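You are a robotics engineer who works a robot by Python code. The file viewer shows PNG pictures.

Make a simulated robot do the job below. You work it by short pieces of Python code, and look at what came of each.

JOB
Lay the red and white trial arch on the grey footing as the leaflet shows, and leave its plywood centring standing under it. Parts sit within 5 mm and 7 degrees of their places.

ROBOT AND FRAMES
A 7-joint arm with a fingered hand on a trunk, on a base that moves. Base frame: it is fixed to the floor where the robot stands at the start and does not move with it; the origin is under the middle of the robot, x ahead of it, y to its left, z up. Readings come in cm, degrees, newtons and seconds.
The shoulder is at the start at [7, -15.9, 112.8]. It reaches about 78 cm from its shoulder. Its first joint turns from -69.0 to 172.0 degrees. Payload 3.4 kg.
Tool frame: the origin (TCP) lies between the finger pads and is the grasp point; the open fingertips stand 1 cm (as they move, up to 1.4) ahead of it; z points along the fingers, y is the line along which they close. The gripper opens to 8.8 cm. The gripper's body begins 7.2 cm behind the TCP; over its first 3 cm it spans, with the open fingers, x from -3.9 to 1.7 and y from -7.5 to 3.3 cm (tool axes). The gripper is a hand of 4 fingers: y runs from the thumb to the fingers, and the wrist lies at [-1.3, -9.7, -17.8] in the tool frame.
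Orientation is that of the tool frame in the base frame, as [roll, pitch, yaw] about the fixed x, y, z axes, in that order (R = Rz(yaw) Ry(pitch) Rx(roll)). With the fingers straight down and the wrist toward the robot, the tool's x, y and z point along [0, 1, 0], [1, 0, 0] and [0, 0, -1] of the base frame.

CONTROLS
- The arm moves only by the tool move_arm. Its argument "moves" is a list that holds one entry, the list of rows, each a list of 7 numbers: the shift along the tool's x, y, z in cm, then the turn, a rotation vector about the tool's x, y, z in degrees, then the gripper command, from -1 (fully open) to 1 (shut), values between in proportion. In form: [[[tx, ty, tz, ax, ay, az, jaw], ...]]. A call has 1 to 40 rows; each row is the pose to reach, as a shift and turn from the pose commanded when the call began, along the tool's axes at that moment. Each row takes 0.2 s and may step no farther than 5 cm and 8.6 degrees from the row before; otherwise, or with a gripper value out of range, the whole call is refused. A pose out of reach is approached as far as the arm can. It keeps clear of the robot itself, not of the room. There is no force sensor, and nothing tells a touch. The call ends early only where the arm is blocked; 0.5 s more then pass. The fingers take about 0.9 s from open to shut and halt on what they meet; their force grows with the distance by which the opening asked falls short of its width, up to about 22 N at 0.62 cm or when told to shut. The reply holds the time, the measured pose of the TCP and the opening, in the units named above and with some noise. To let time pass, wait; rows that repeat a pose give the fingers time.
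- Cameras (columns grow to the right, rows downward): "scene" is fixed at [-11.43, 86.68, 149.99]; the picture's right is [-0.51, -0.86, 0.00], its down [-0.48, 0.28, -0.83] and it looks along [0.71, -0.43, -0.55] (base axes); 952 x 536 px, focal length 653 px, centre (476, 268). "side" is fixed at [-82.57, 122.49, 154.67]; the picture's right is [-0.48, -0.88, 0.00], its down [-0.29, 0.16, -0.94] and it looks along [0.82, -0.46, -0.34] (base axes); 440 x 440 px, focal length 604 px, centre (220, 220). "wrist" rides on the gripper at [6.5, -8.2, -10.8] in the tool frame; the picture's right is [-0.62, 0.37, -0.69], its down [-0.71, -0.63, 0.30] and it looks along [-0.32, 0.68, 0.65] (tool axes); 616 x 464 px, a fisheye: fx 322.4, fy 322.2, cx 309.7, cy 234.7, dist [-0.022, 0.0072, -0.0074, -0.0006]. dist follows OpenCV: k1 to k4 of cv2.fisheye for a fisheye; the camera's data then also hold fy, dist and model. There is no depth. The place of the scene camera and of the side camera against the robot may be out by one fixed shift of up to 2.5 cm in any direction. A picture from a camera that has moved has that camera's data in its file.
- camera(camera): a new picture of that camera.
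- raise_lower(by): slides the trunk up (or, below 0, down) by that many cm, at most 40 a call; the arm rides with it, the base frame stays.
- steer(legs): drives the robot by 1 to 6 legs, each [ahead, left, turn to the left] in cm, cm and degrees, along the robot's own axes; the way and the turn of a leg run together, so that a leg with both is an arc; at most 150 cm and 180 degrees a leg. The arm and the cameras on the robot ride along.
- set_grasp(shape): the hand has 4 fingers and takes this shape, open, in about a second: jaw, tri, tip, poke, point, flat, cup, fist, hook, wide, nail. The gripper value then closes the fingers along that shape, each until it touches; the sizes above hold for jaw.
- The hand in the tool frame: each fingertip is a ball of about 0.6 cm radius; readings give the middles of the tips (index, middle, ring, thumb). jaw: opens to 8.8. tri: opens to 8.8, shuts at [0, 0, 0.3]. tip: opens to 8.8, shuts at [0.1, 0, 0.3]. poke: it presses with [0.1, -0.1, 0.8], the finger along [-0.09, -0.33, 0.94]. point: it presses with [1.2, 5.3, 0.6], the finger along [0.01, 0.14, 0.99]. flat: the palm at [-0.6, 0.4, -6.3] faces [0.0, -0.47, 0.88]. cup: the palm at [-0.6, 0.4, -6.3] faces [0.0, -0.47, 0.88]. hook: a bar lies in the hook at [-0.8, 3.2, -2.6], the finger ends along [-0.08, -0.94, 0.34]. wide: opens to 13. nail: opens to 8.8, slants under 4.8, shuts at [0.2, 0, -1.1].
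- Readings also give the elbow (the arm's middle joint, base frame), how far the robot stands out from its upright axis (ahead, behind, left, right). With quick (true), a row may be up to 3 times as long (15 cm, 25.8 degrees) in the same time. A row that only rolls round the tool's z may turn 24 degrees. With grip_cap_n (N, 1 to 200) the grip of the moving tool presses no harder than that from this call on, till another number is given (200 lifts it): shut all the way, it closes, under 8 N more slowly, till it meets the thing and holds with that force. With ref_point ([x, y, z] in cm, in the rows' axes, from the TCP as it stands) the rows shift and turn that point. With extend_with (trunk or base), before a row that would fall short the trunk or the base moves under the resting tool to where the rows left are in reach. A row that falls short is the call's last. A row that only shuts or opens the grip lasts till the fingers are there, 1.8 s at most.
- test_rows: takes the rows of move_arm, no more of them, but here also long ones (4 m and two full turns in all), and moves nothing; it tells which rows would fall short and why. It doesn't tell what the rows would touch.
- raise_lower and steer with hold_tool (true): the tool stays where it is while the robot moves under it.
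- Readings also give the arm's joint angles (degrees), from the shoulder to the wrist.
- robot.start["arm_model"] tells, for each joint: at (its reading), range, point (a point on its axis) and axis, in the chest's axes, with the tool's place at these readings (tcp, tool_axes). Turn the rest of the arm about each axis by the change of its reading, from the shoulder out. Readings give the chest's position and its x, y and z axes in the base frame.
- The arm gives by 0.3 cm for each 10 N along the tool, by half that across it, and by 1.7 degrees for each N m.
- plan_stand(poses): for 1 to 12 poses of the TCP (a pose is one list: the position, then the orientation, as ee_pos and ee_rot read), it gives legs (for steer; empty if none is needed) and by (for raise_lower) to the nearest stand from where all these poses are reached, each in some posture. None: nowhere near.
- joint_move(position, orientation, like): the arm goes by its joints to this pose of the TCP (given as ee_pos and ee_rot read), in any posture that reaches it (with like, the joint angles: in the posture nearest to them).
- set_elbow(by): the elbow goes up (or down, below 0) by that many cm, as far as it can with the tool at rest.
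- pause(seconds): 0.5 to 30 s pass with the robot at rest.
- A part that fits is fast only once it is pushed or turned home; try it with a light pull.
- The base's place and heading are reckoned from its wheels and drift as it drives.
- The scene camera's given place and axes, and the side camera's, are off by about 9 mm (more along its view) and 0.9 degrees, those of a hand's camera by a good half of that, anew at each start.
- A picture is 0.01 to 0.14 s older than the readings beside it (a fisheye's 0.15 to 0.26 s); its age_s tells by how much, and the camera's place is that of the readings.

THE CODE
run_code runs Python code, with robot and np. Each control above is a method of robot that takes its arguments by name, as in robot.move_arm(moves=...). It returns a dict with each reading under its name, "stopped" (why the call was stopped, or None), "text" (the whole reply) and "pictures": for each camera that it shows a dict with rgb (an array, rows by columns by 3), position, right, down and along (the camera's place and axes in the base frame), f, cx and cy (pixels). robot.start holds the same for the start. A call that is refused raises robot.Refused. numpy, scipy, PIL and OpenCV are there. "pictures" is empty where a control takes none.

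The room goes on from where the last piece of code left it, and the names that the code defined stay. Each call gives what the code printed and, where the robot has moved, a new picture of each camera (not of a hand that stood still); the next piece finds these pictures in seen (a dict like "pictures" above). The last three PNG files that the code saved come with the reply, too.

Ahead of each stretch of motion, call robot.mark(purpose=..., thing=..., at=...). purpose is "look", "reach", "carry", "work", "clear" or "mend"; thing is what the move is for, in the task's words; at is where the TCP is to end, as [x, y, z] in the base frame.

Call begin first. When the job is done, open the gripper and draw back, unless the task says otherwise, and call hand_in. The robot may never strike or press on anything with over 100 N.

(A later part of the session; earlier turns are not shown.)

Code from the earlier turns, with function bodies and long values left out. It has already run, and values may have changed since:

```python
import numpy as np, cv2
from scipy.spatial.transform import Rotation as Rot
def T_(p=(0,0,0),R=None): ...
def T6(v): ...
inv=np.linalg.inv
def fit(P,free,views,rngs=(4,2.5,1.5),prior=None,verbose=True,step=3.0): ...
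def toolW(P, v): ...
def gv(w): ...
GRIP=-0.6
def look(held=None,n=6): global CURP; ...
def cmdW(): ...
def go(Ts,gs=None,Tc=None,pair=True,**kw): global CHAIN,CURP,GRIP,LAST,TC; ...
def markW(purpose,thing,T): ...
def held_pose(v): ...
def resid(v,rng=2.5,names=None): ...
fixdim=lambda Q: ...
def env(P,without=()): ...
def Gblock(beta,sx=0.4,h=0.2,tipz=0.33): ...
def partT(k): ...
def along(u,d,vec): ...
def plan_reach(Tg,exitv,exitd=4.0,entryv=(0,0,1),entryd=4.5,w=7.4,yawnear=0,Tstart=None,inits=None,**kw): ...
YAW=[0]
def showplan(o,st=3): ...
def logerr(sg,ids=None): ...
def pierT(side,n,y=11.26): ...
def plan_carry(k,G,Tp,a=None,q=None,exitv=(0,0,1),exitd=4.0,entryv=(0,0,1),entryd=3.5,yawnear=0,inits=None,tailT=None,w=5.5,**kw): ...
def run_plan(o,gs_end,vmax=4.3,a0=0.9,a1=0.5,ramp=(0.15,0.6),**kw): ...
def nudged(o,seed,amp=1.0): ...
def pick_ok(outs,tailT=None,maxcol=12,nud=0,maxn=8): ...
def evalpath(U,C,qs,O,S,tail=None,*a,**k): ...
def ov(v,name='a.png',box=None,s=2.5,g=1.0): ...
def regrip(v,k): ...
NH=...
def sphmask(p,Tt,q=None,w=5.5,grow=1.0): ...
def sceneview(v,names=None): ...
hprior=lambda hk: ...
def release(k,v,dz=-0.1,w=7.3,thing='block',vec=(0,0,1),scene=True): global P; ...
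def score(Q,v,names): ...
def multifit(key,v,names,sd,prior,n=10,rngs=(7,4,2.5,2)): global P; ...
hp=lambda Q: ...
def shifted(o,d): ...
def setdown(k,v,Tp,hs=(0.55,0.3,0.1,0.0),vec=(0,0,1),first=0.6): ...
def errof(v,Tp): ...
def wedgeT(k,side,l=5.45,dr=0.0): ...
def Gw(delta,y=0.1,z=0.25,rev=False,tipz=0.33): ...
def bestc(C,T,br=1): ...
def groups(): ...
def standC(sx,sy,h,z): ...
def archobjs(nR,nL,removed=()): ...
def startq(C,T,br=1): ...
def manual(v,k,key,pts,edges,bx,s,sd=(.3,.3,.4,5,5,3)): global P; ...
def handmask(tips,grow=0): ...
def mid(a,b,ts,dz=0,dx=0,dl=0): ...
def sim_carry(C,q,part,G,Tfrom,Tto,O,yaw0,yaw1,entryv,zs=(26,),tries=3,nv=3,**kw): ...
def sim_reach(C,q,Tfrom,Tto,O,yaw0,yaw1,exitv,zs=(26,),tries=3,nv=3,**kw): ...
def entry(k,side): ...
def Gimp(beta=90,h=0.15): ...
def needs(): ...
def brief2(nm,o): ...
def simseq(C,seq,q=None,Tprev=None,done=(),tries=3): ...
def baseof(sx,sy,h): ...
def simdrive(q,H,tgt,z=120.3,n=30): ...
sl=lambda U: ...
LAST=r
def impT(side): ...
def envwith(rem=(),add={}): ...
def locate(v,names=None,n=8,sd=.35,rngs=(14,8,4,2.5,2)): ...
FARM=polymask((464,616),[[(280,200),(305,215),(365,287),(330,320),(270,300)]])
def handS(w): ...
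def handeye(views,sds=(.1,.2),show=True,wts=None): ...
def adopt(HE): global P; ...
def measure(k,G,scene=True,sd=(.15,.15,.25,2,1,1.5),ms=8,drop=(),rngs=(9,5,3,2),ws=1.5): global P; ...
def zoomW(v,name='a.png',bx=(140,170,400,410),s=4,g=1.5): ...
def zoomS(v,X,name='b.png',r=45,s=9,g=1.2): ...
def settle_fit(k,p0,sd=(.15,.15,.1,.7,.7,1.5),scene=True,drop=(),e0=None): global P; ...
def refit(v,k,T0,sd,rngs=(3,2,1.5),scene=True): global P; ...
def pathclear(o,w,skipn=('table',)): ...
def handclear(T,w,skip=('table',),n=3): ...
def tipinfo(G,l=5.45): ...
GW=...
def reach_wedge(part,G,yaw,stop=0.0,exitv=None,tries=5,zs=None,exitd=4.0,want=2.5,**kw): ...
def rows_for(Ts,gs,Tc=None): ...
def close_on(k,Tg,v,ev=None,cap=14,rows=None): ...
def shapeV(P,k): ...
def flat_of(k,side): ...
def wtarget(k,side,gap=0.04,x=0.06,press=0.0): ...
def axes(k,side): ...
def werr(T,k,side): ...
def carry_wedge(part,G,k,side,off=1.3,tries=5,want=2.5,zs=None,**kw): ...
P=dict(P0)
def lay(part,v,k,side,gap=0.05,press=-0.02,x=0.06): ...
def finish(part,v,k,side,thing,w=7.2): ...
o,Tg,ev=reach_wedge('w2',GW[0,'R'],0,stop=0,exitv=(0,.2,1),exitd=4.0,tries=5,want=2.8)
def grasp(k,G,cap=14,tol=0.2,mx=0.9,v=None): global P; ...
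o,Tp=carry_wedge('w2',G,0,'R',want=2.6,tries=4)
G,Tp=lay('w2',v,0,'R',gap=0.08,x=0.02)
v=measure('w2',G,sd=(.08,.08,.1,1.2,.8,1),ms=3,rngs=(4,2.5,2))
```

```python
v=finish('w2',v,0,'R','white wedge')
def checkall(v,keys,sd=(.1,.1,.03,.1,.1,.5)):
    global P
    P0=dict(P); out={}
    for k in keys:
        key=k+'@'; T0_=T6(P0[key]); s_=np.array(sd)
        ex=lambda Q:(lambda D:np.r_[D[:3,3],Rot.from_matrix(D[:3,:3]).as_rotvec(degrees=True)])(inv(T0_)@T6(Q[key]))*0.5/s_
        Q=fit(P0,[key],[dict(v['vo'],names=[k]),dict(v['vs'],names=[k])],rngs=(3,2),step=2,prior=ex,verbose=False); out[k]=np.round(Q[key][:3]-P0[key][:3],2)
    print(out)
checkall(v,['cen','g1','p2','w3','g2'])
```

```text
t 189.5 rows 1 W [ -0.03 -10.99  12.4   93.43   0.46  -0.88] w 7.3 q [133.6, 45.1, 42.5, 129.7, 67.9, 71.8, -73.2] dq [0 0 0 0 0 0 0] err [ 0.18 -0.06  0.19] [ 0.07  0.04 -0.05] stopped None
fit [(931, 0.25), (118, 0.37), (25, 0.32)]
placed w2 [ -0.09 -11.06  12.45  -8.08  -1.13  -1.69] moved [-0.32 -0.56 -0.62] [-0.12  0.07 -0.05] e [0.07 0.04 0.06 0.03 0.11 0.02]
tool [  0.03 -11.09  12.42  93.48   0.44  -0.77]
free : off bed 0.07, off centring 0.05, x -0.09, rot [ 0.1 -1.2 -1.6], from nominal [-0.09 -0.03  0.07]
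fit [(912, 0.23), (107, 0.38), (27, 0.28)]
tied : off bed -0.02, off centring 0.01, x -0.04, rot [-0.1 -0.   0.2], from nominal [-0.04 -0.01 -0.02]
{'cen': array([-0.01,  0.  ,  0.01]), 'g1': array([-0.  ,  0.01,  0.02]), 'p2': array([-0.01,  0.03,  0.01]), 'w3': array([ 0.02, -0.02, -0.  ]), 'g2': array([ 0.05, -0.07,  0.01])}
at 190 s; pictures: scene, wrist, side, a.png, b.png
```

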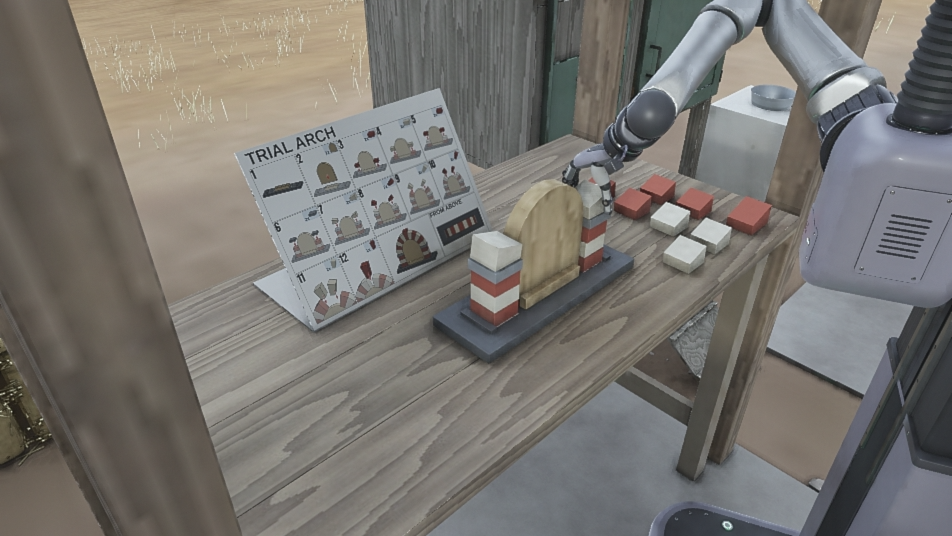

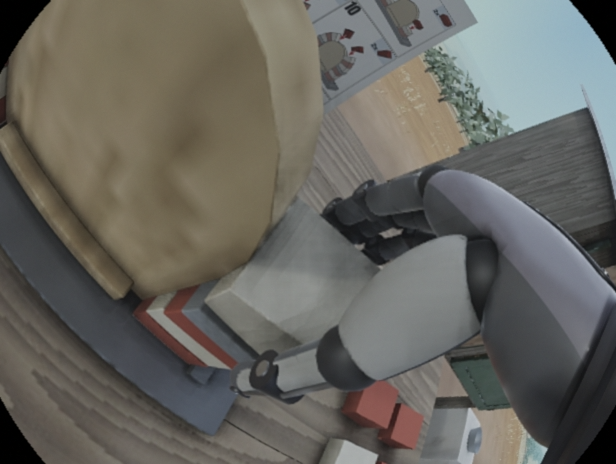

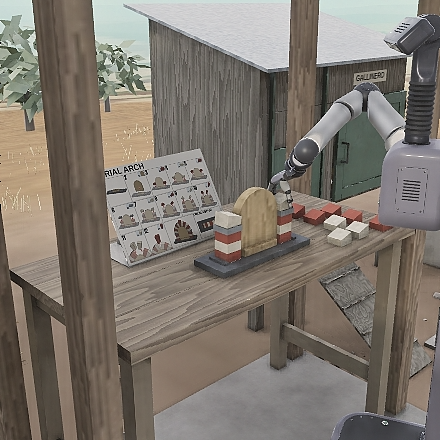

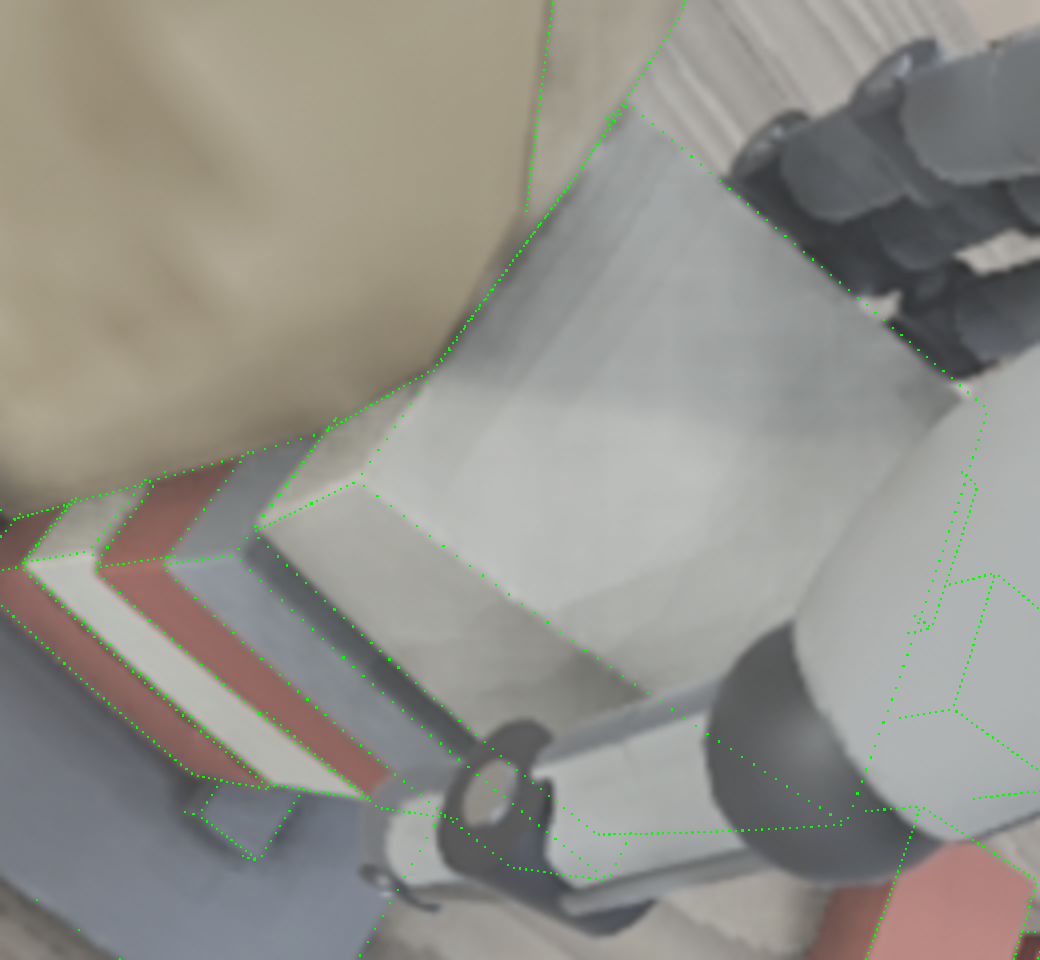

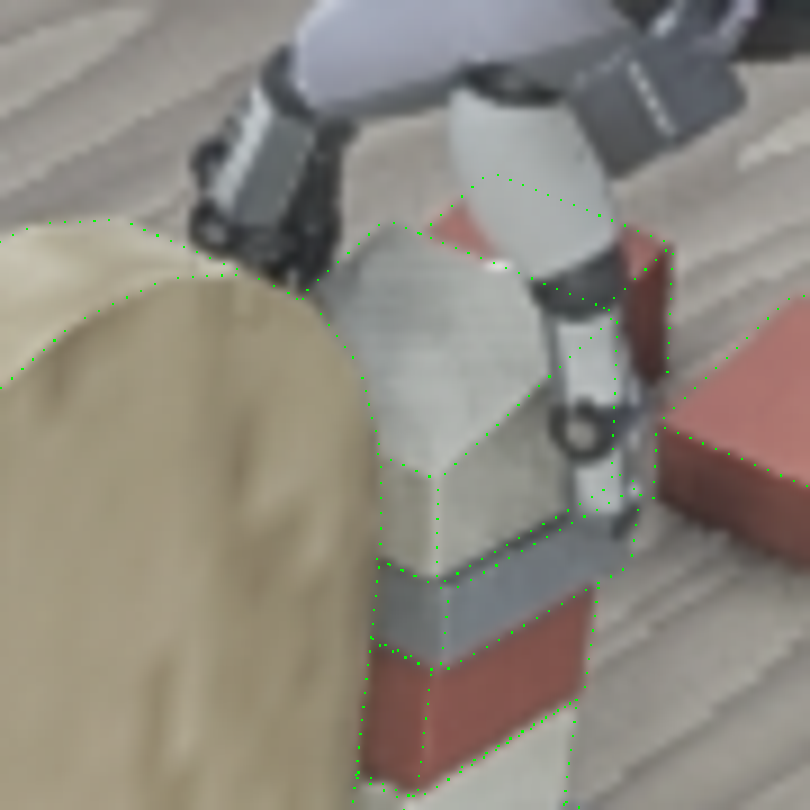

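```python
YAW[0]=0.4; o,Tg,ev=reach_wedge('r1',GW[1,'R'],0,stop=0,exitv=(0,-.25,1),exitd=3.8,tries=4,want=2.8); showplan(o)
markW('reach','red wedge',Tg); run_plan(o,gv(7.4),vmax=4.5)
G=grasp('r1',GW[1,'R'])
o,Tp=carry_wedge('r1',G,1,'R',want=2.6,tries=4); showplan(o)
```

```text
r1        cost-L   28 L  46 col 0.1 arm 3.3 body 16.4 margin 13 maxdq 8 [ 132   87   21   94   67   29 -129] yaw 0
r1        cost-L   30 L  45 col 0.1 arm 3.3 body 16.4 margin 13 maxdq 8 [ 133   87   21   94   67   29 -129] yaw 0
r1        cost-L   30 L  45 col 0.1 arm 3.3 body 16.4 margin 13 maxdq 8 [ 133   87   21   94   67   29 -129] yaw 0
r1        cost-L   31 L  45 col 0.0 arm 3.4 body 16.4 margin 13 maxdq 9 [ 133   87   20   94   67   29 -129] yaw 0
cost 74 L 46 {'col': 0.1, 'arm': 7.6, 'body': 0.0, 'err': 0.0, 'lim': 2.7, 'end': 0.3, 'jv': 5.6, 'bend': 10.1, 'lean': 0.0} margin 14 arm 3.3 body 16.4 qend [ 132   87   21   94   67   29 -129]
[ -0.  -11.   12.4  93.6   0.4  -0.8] 0.7 [133  45  42 129  67  71 -73]
[  2.9 -13.8  18.1  92.2   0.2  -3.4] 2.2 [142  53  42 124  78  72 -90]
[  8.5 -19.   16.7  89.7  -0.1  -5.2] 4.0 [ 141   63   38  115   76   67 -105]
[ 13.4 -24.5  13.8  87.2  -0.4  -5.6] 4.0 [ 138   70   35  105   76   59 -117]
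[ 15.8 -30.7  10.   84.   -0.4  -3.8] 4.0 [ 137   79   32   99   74   51 -128]
[ 15.  -36.4   5.2  80.4  -0.1  -0.3] 2.1 [ 138   94   30   97   69   44 -138]
[ 15.  -36.4  -0.   80.2  -0.    0. ] 0.3 [ 132   87   21   94   67   29 -129]
t 193.4 rows 17 W [ 14.93 -36.39   0.02  80.03  -0.06   0.13] w 7.42 q [133.0, 88.0, 22.1, 94.6, 66.8, 30.2, -129.7] dq [0 0 0 0 0 0 0] err [ 0.01 -0.07 -0.04] [-0.13  0.15 -0.01] stopped None
e [ 0.16 -0.09 -0.01 -0.2  -0.09 -0.16] [294, 294, 293, 293]
trim [-0.    0.06 -0.15]
t 195.2 rows 1 W [ 14.91 -36.38  -0.    80.02  -0.03   0.09] w 4.98 q [133.0, 87.9, 22.1, 94.6, 66.9, 30.2, -129.7] dq [0 0 0 0 0 0 0] err [ 0.06 -0.08  0.15] [-0.19  0.13 -0.03] stopped None
held: slip [ 0.18  0.04 -0.01  0.29  0.21  0.7 ] [74, 74, 74, 74, 74, 74, 74, 74] tips [[0.49, 3.09, 0.24], [-0.91, 2.99, 0.29], [-2.34, 3.06, 0.01], [-0.02, -3.24, 0.29]] w 4.98
tips y/below/above [ 0.51 -0.87 -2.25 -0.04] [1.91 1.67 1.66 1.87] [1.16 1.79 2.21 1.36]
r1        cost-L   30 L  44 col 0.0 arm 3.5 body 15.7 margin 17 maxdq 7 [138  40  44 126  76  73 -78] yaw 0
r1        cost-L   32 L  44 col 0.0 arm 3.5 body 15.7 margin 17 maxdq 8 [138  40  44 126  76  73 -78] yaw 0
r1        cost-L   32 L  44 col 0.0 arm 3.5 body 15.7 margin 17 maxdq 8 [138  40  44 126  76  73 -78] yaw 0
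r1        cost-L   33 L  44 col 0.0 arm 3.4 body 15.8 margin 17 maxdq 8 [138  40  44 126  76  73 -78] yaw 0
cost 74 L 44 {'col': 0.0, 'arm': 5.3, 'body': 0.0, 'err': 0.0, 'lim': 3.0, 'end': 3.1, 'jv': 5.4, 'bend': 10.0, 'lean': 0.0} margin 18 arm 3.5 body 15.7 qend [138  40  44 126  76  73 -78]
[ 15.  -36.4  -0.   80.2  -0.1   0. ] -0.2 [ 132   87   22   94   67   30 -129]
[ 14.9 -33.7   6.4  82.4  -0.2  -1. ] 2.8 [ 140   89   28  100   67   47 -130]
[ 14.  -28.1  10.8  86.7  -0.4  -2.8] 4.0 [ 141   77   30  105   69   55 -119]
[ 10.9 -22.8  15.1  89.9  -0.5  -3. ] 4.0 [ 143   68   33  113   71   64 -109]
[  6.7 -17.7  19.   92.4  -0.4  -2.5] 2.8 [ 145   59   38  119   77   71 -100]
[  1.8 -12.6  20.7  95.3   0.2  -1.2] 3.9 [145  47  44 124  82  76 -89]
[  0.2 -10.4  17.2  96.2   0.5  -0.6] 0.8 [140  41  44 126  78  74 -80]
at 195 s; pictures: scene, wrist, side, b.png, a.png
```

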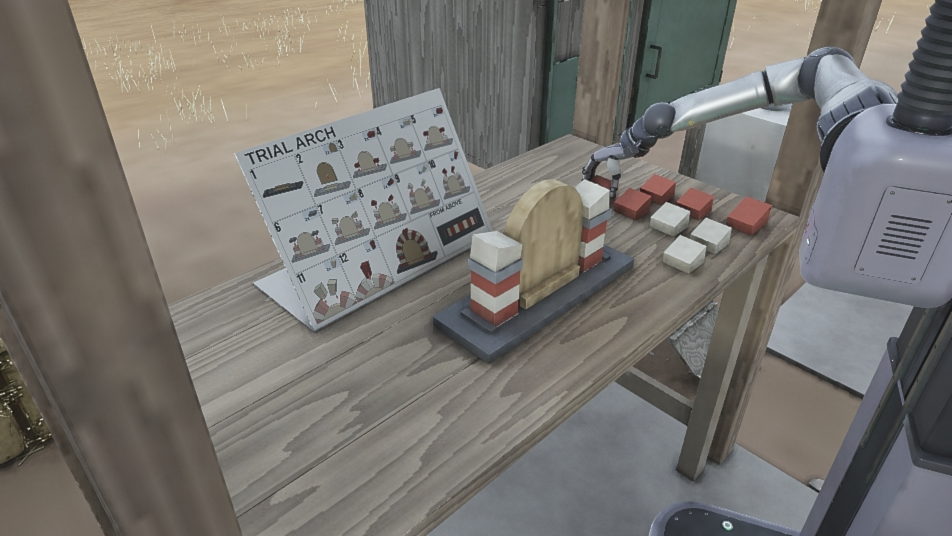

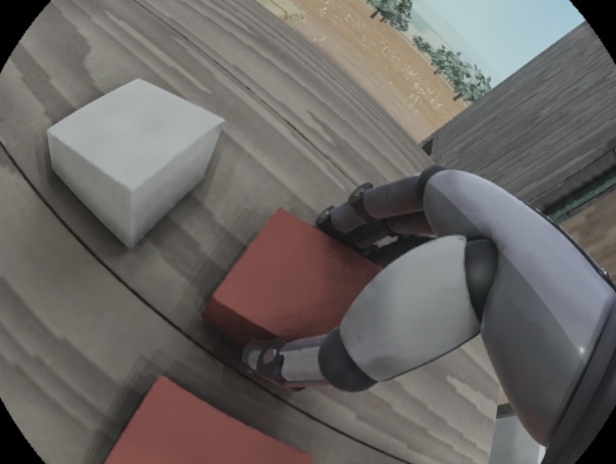

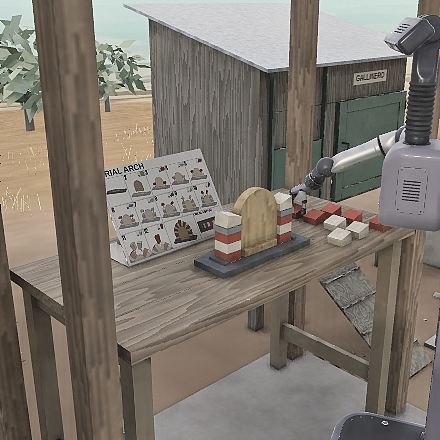

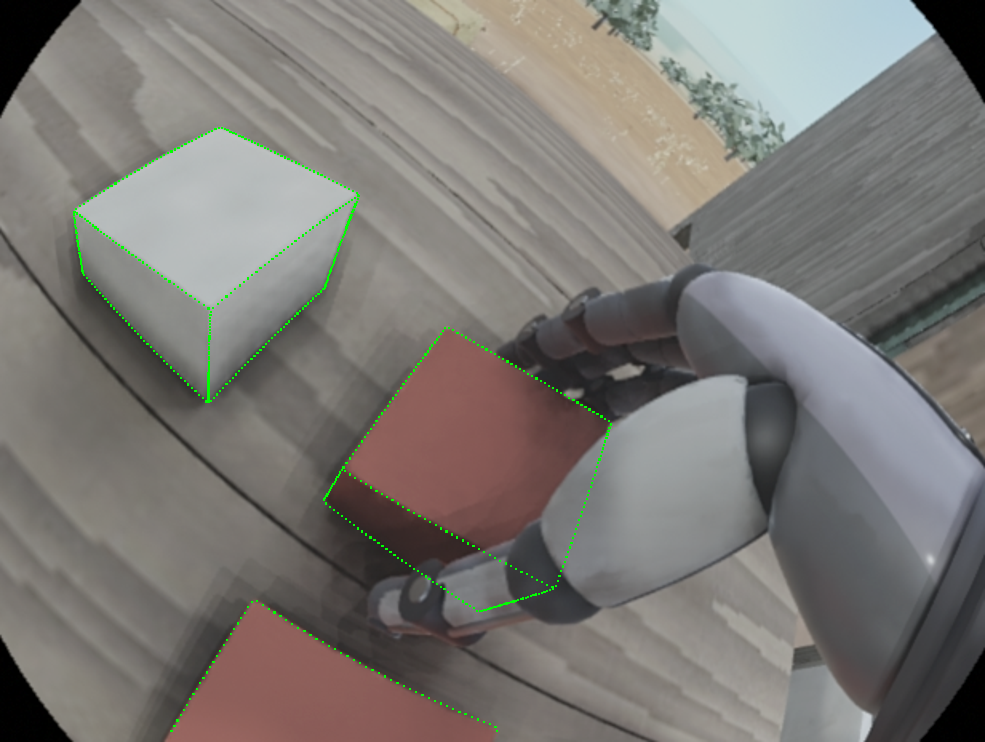

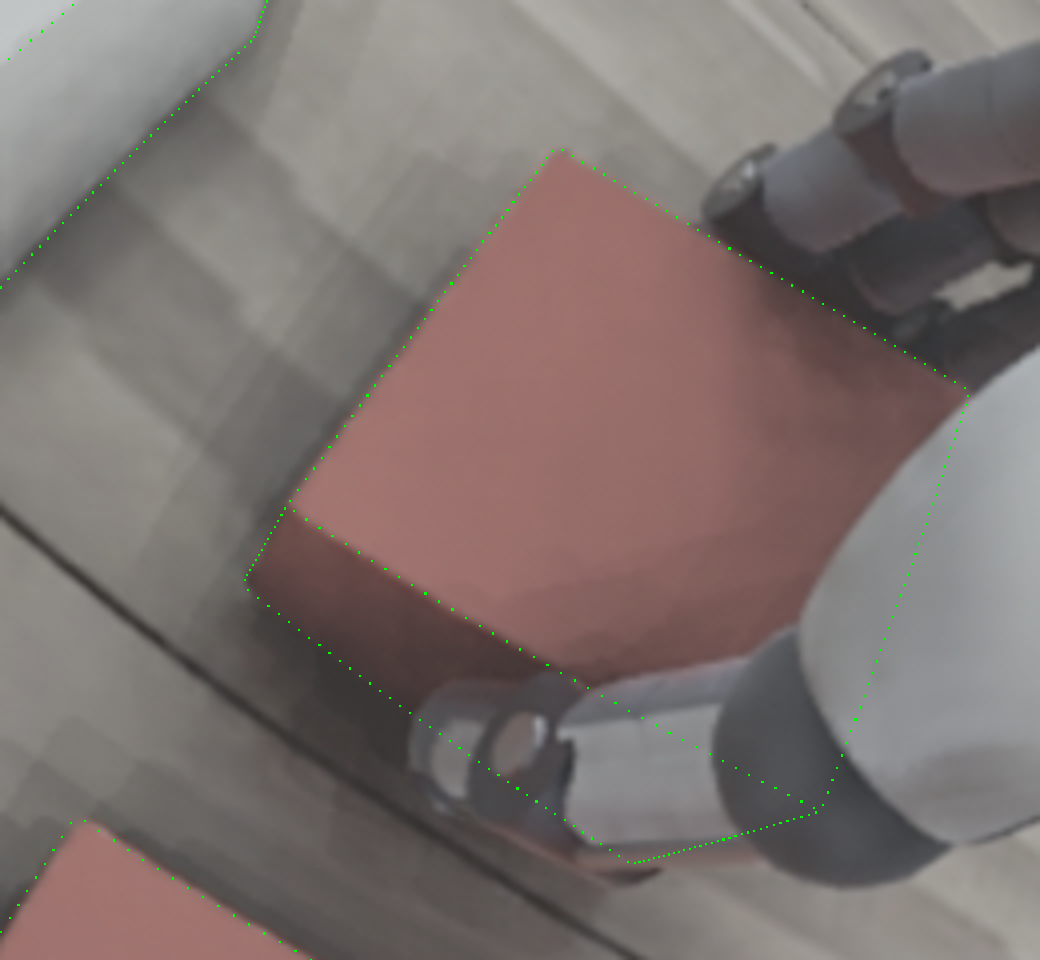

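```python
markW('carry','red wedge',Tp@G); run_plan(o,None,a0=0.7)
v=measure('r1',G,sd=(.15,.2,.25,3,1,1.5)); print(werr(held_pose(v),1,'R'),LAST['fingertips']); zoomW(v); zoomS(v,Tp[:3,3])
```

```text
t 199.2 rows 18 W [  0.32 -10.39  17.25  96.03   0.57  -0.8 ] w 4.91 q [138.8, 43.2, 46.5, 126.5, 77.7, 75.9, -80.5] dq [-1  1  1  0  0  0  0] err [-0.04  0.08 -0.04] [ 0.2   0.2  -0.05] stopped None
wrist [  0.05 -10.69  16.98 -25.08  -0.07   0.07] e [ 0.23  0.06 -0.14 -0.07  0.03  0.07] slip [ 0.03  0.04  0.03  0.74  0.29 -0.04] [85, 85, 85, 85, 85, 85, 85, 85] [518, 518, 518, 517, 517]
fit [(1058, 0.31), (97, 0.08), (42, 0.44)]
both  [  0.05 -10.69  16.96 -25.08  -0.13   0.09] sd [0.01 0.01 0.02 0.35 0.2  0.12]
off bed 1.34, off centring 1.13, x 0.05, rot [-0.5 -0.1  0.1], from nominal [ 0.05 -0.56  1.54] [[0.44, 3.01, 0.4], [-0.91, 2.99, 0.29], [-2.34, 3.06, 0.01], [0.01, -3.36, 0.24]]
at 199 s; pictures: scene, wrist, side, a.png, b.png
```

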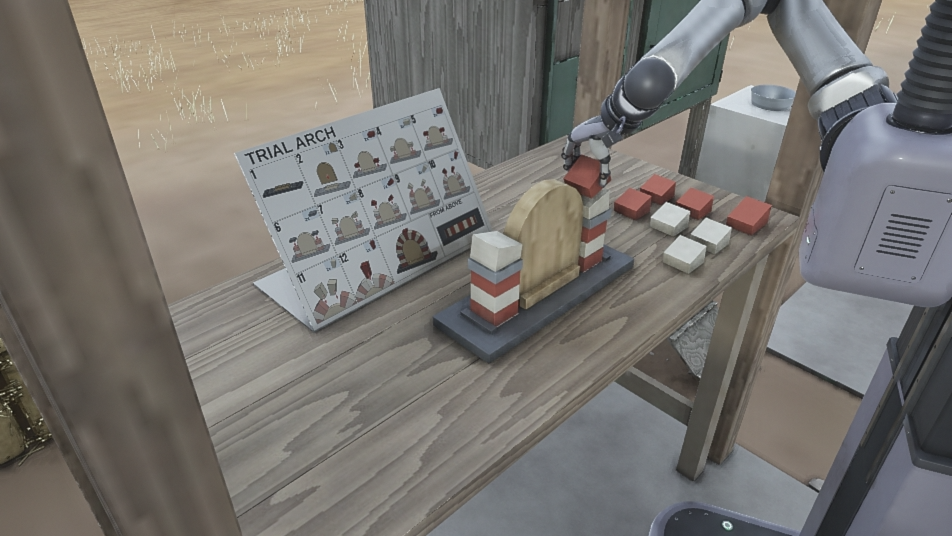

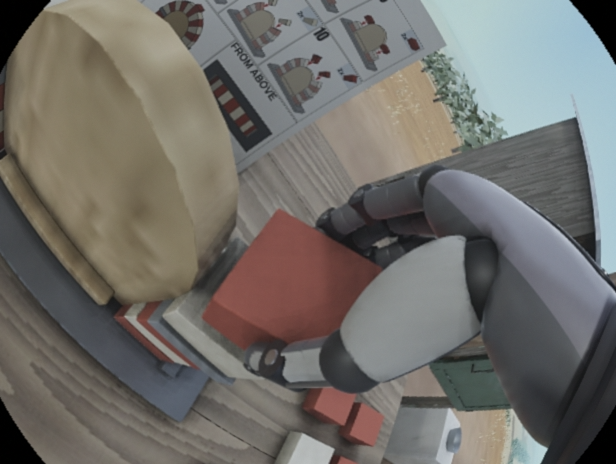

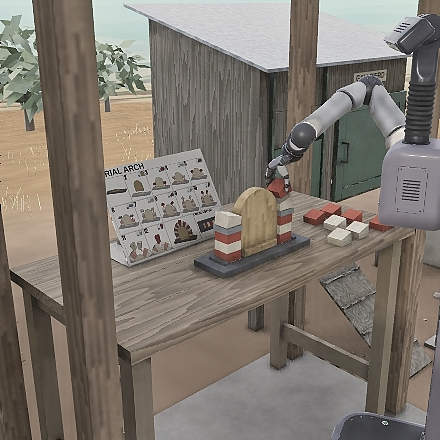

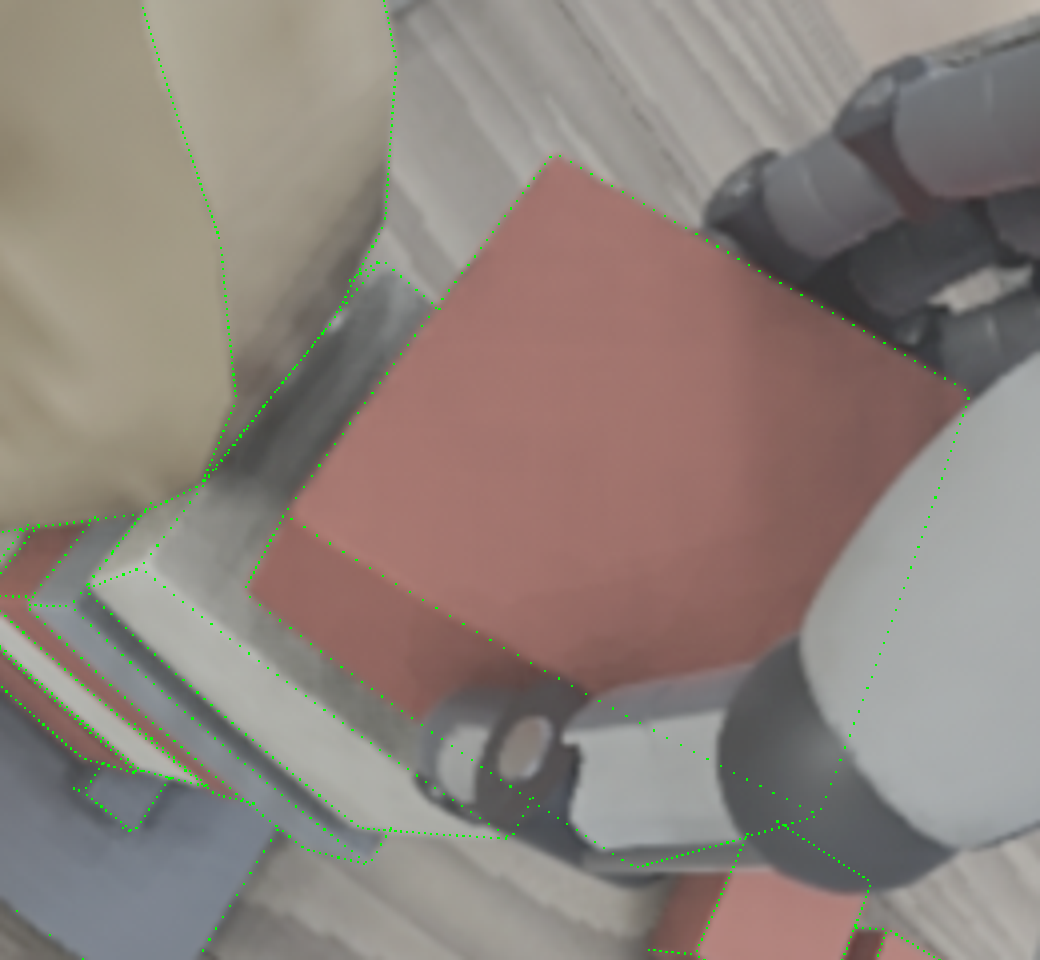

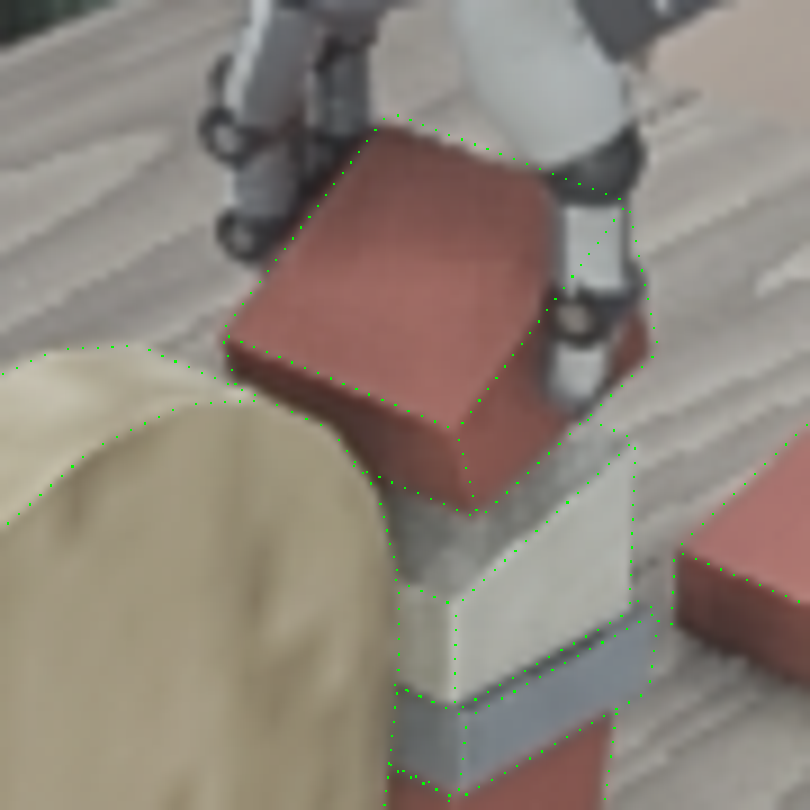

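```python
G,Tp=lay('r1',v,1,'R',gap=0.07,x=0.03,press=0.0)
v=measure('r1',G,sd=(.08,.08,.1,1.2,.8,1),ms=3,rngs=(4,2.5,2)); print(werr(held_pose(v),1,'R'),LAST['fingertips']); zoomW(v); zoomS(v,Tp[:3,3])
```

```text
t 200.4 rows 5 W [ 0.14 -9.9  15.79 95.6   0.59 -0.44] w 4.88 q [136.8, 42.0, 45.7, 126.7, 75.1, 74.6, -77.6] dq [0 0 0 0 0 0 0] err [ 0.16 -0.1   0.17] [-0.45 -0.12 -0.18] stopped None
wrist [  0.09 -10.22  15.41 -24.58  -0.58  -0.15] e [ 0.23 -0.01  0.06  0.04  0.12  0.1 ] slip [-0.01 -0.   -0.01 -0.07 -0.07  0.18] [79, 79, 79] [542, 542, 542, 542, 542]
fit [(1093, 0.29), (97, 0.1), (23, 0.41)]
both  [  0.1  -10.22  15.39 -24.38  -0.55  -0.1 ] sd [0.01 0.01 0.02 0.34 0.2  0.12]
off bed -0.04, off centring 0.05, x 0.10, rot [ 0.2 -0.6  0. ], from nominal [ 0.1  -0.09 -0.04] [[0.44, 3.01, 0.4], [-0.91, 2.99, 0.29], [-2.34, 3.06, 0.01], [0.01, -3.36, 0.24]]
at 200 s; pictures: scene, wrist, side, a.png, b.png
```

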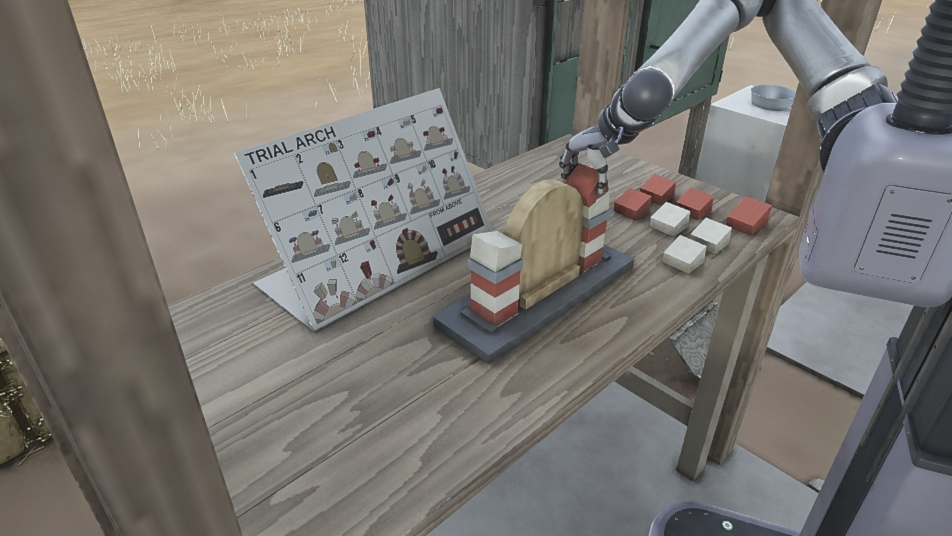

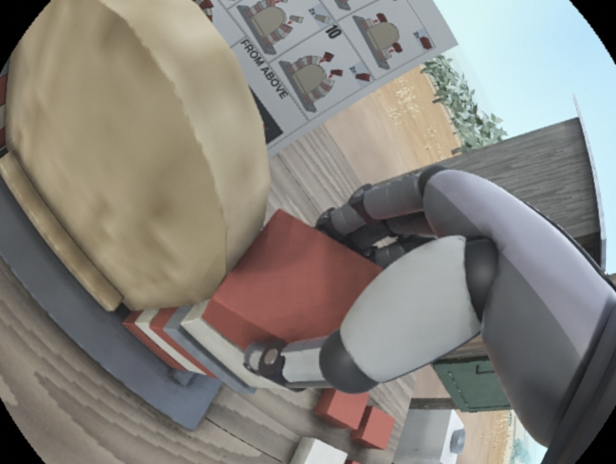

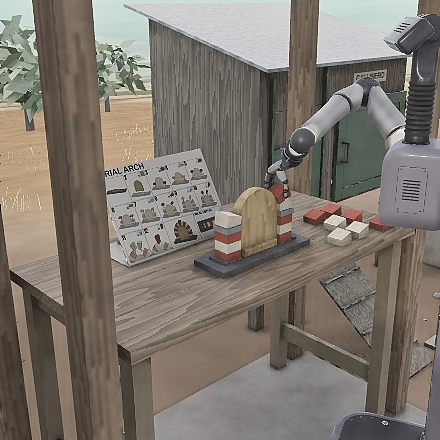

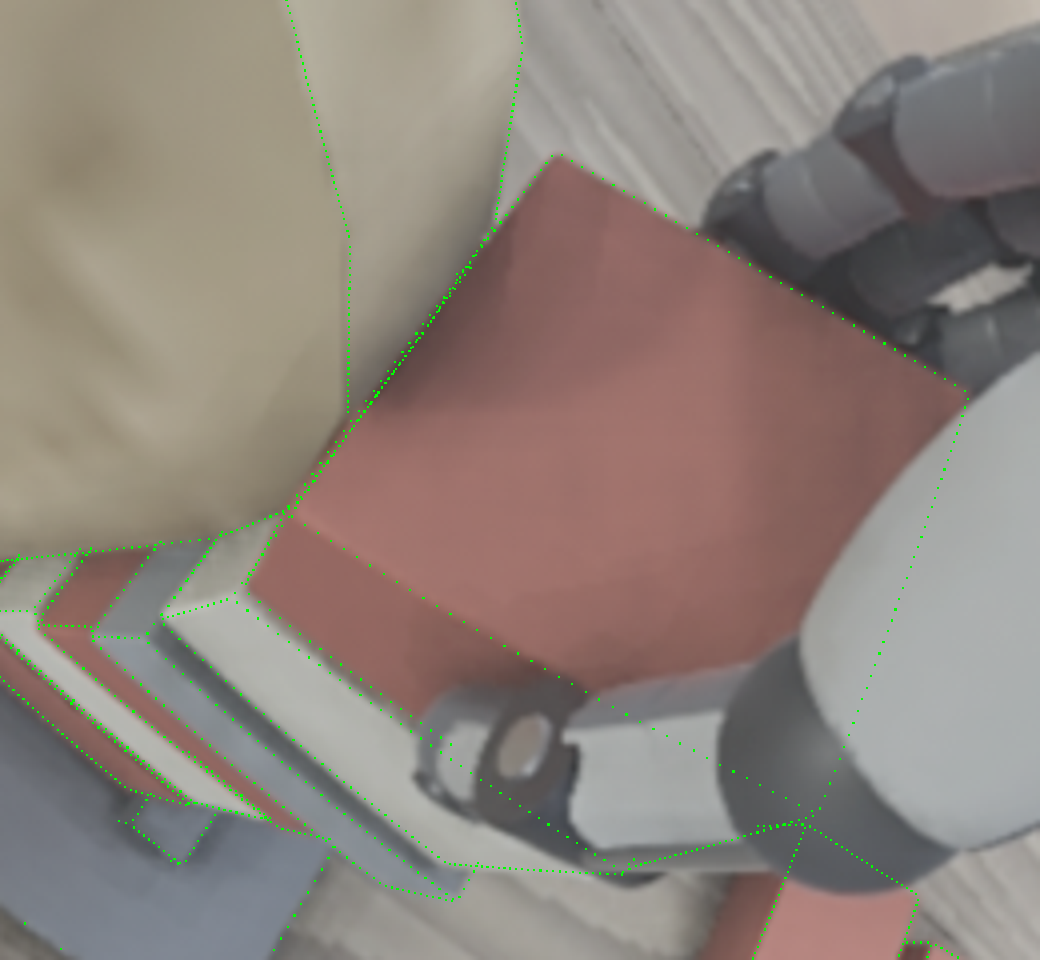

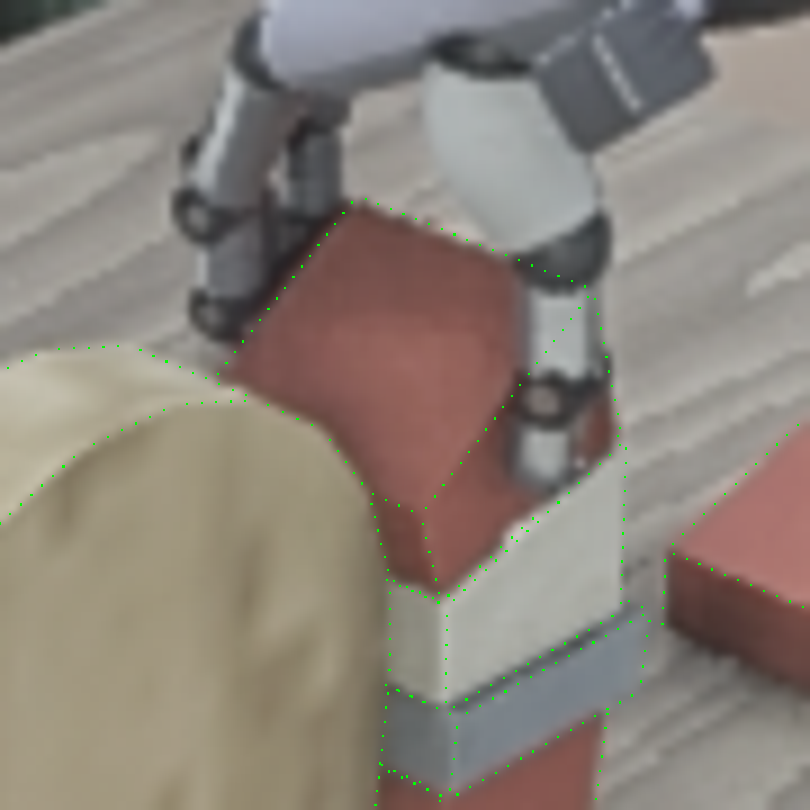

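```python
v=finish('r1',v,1,'R','red wedge'); checkall(v,['cen','g1','w2'])
YAW[0]=0.5; o,Tg,ev=reach_wedge('r2',GW[1,'L'],-180,stop=0,exitv=(0,-.1,1),exitd=3.8,tries=5,want=2.8,zs=(16,22)); showplan(o)
```

```text
t 201.5 rows 1 W [ 0.12 -9.85 15.74 95.61  0.64 -0.51] w 7.24 q [136.7, 41.9, 45.7, 126.7, 75.1, 74.6, -77.6] dq [0 0 0 0 0 0 0] err [ 0.22 -0.18  0.18] [ 0.2  -0.   -0.13] stopped None
fit [(1084, 0.29), (85, 0.13), (21, 0.25)]
placed r1 [  0.1  -10.23  15.31 -24.54  -0.68  -0.15] moved [-0.16 -0.13 -0.02] [-0.01 -0.02 -0.08] e [0.13 0.02 0.11 0.03 0.12 0.12]
tool [ 0.24 -9.99 15.78 95.59  0.56 -0.35]
free : off bed -0.12, off centring 0.03, x 0.10, rot [ 0.  -0.7  0. ], from nominal [ 0.1  -0.1  -0.12]
fit [(1039, 0.26), (105, 0.14), (29, 0.32)]
tied : off bed -0.08, off centring 0.03, x 0.07, rot [-0.  -0.2 -0.2], from nominal [ 0.07 -0.08 -0.08]
{'cen': array([ 0.  , -0.01,  0.01]), 'g1': array([-0.  ,  0.01,  0.03]), 'w2': array([0.01, 0.07, 0.02])}
r2        cost-L   31 L 118 col 0.0 arm 6.0 body 16.0 margin 16 maxdq 5 [103  59  31  57 143  92  -1] yaw -179
r2        cost-L   33 L 117 col 0.0 arm 6.0 body 16.0 margin 16 maxdq 5 [103  59  31  57 143  92  -1] yaw -179
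r2        cost-L   32 L 118 col 0.0 arm 6.0 body 16.0 margin 16 maxdq 5 [103  59  31  57 143  92  -1] yaw -179
r2        cost-L   32 L 119 col 0.0 arm 6.0 body 16.0 margin 16 maxdq 5 [103  59  31  57 142  93  -1] yaw -179
r2        cost-L   33 L 117 col 0.0 arm 6.0 body 16.0 margin 17 maxdq 5 [104  59  30  57 143  92  -1] yaw -179
cost 150 L 118 {'col': 0.0, 'arm': 0.0, 'body': 0.0, 'err': 0.0, 'lim': 4.1, 'end': 5.7, 'jv': 7.1, 'bend': 9.5, 'lean': 0.0} margin 17 arm 6.0 body 16.0 qend [103  59  31  57 143  92  -1]
[ 0.2 -9.9 15.7 95.7  0.4 -0.7] 0.7 [136  42  45 126  75  74 -77]
[  1.2 -11.6  21.2  95.6  -5.7  -2.1] 1.8 [143  44  47 121  85  80 -84]
[  3.1 -14.1  22.1  94.8 -17.8  -4.7] 2.7 [143  46  46 116  89  85 -81]
[  4.9 -16.6  20.9  93.8 -29.9  -7.3] 2.8 [142  47  43 111  91  87 -75]
[  6.3 -18.9  19.3  92.8 -42.2  -9.7] 3.5 [140  49  41 108  92  88 -69]
[  7.2 -20.8  17.5  92.2 -54.9 -11.4] 4.0 [138  50  39 105  94  89 -60]
[  7.5 -22.5  15.7  91.9 -67.9 -12.6] 4.0 [136  51  37 102  96  89 -50]
[  7.5 -23.9  13.9  91.8 -81.  -13.5] 4.0 [134  52  36 100  98  90 -40]
[  7.3 -25.3  12.1  91.8 -94.2 -14.1] 4.0 [133  53  34  98 101  90 -30]
[   7.   -26.6   10.4   92.2 -107.4  -14.4] 4.0 [131  55  33  97 104  90 -20]
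[   6.7  -28.1    8.8   93.  -120.5  -14. ] 4.0 [129  56  32  94 108  89 -12]
[   6.5  -29.8    7.5   94.4 -133.6  -12.8] 4.0 [127  57  31  90 112  90  -5]
[   6.3  -31.7    6.5   96.6 -146.5  -10.5] 3.6 [124  59  31  85 118  91   0]
[   6.2  -33.9    6.    99.8 -158.7   -7. ] 3.0 [122  60  30  77 124  94   1]
[   6.1  -36.2    5.4  103.2 -170.8   -3. ] 2.5 [118  62  30  68 132  96   2]
[   6.   -37.4    2.2  105.8 -179.7    0. ] 0.9 [109  61  30  60 141  95   0]
[   6.   -37.1   -0.4  105.8 -179.7    0. ] 0.2 [103  59  31  57 143  92  -1]
at 202 s; pictures: scene, wrist, side, a.png, b.png
```

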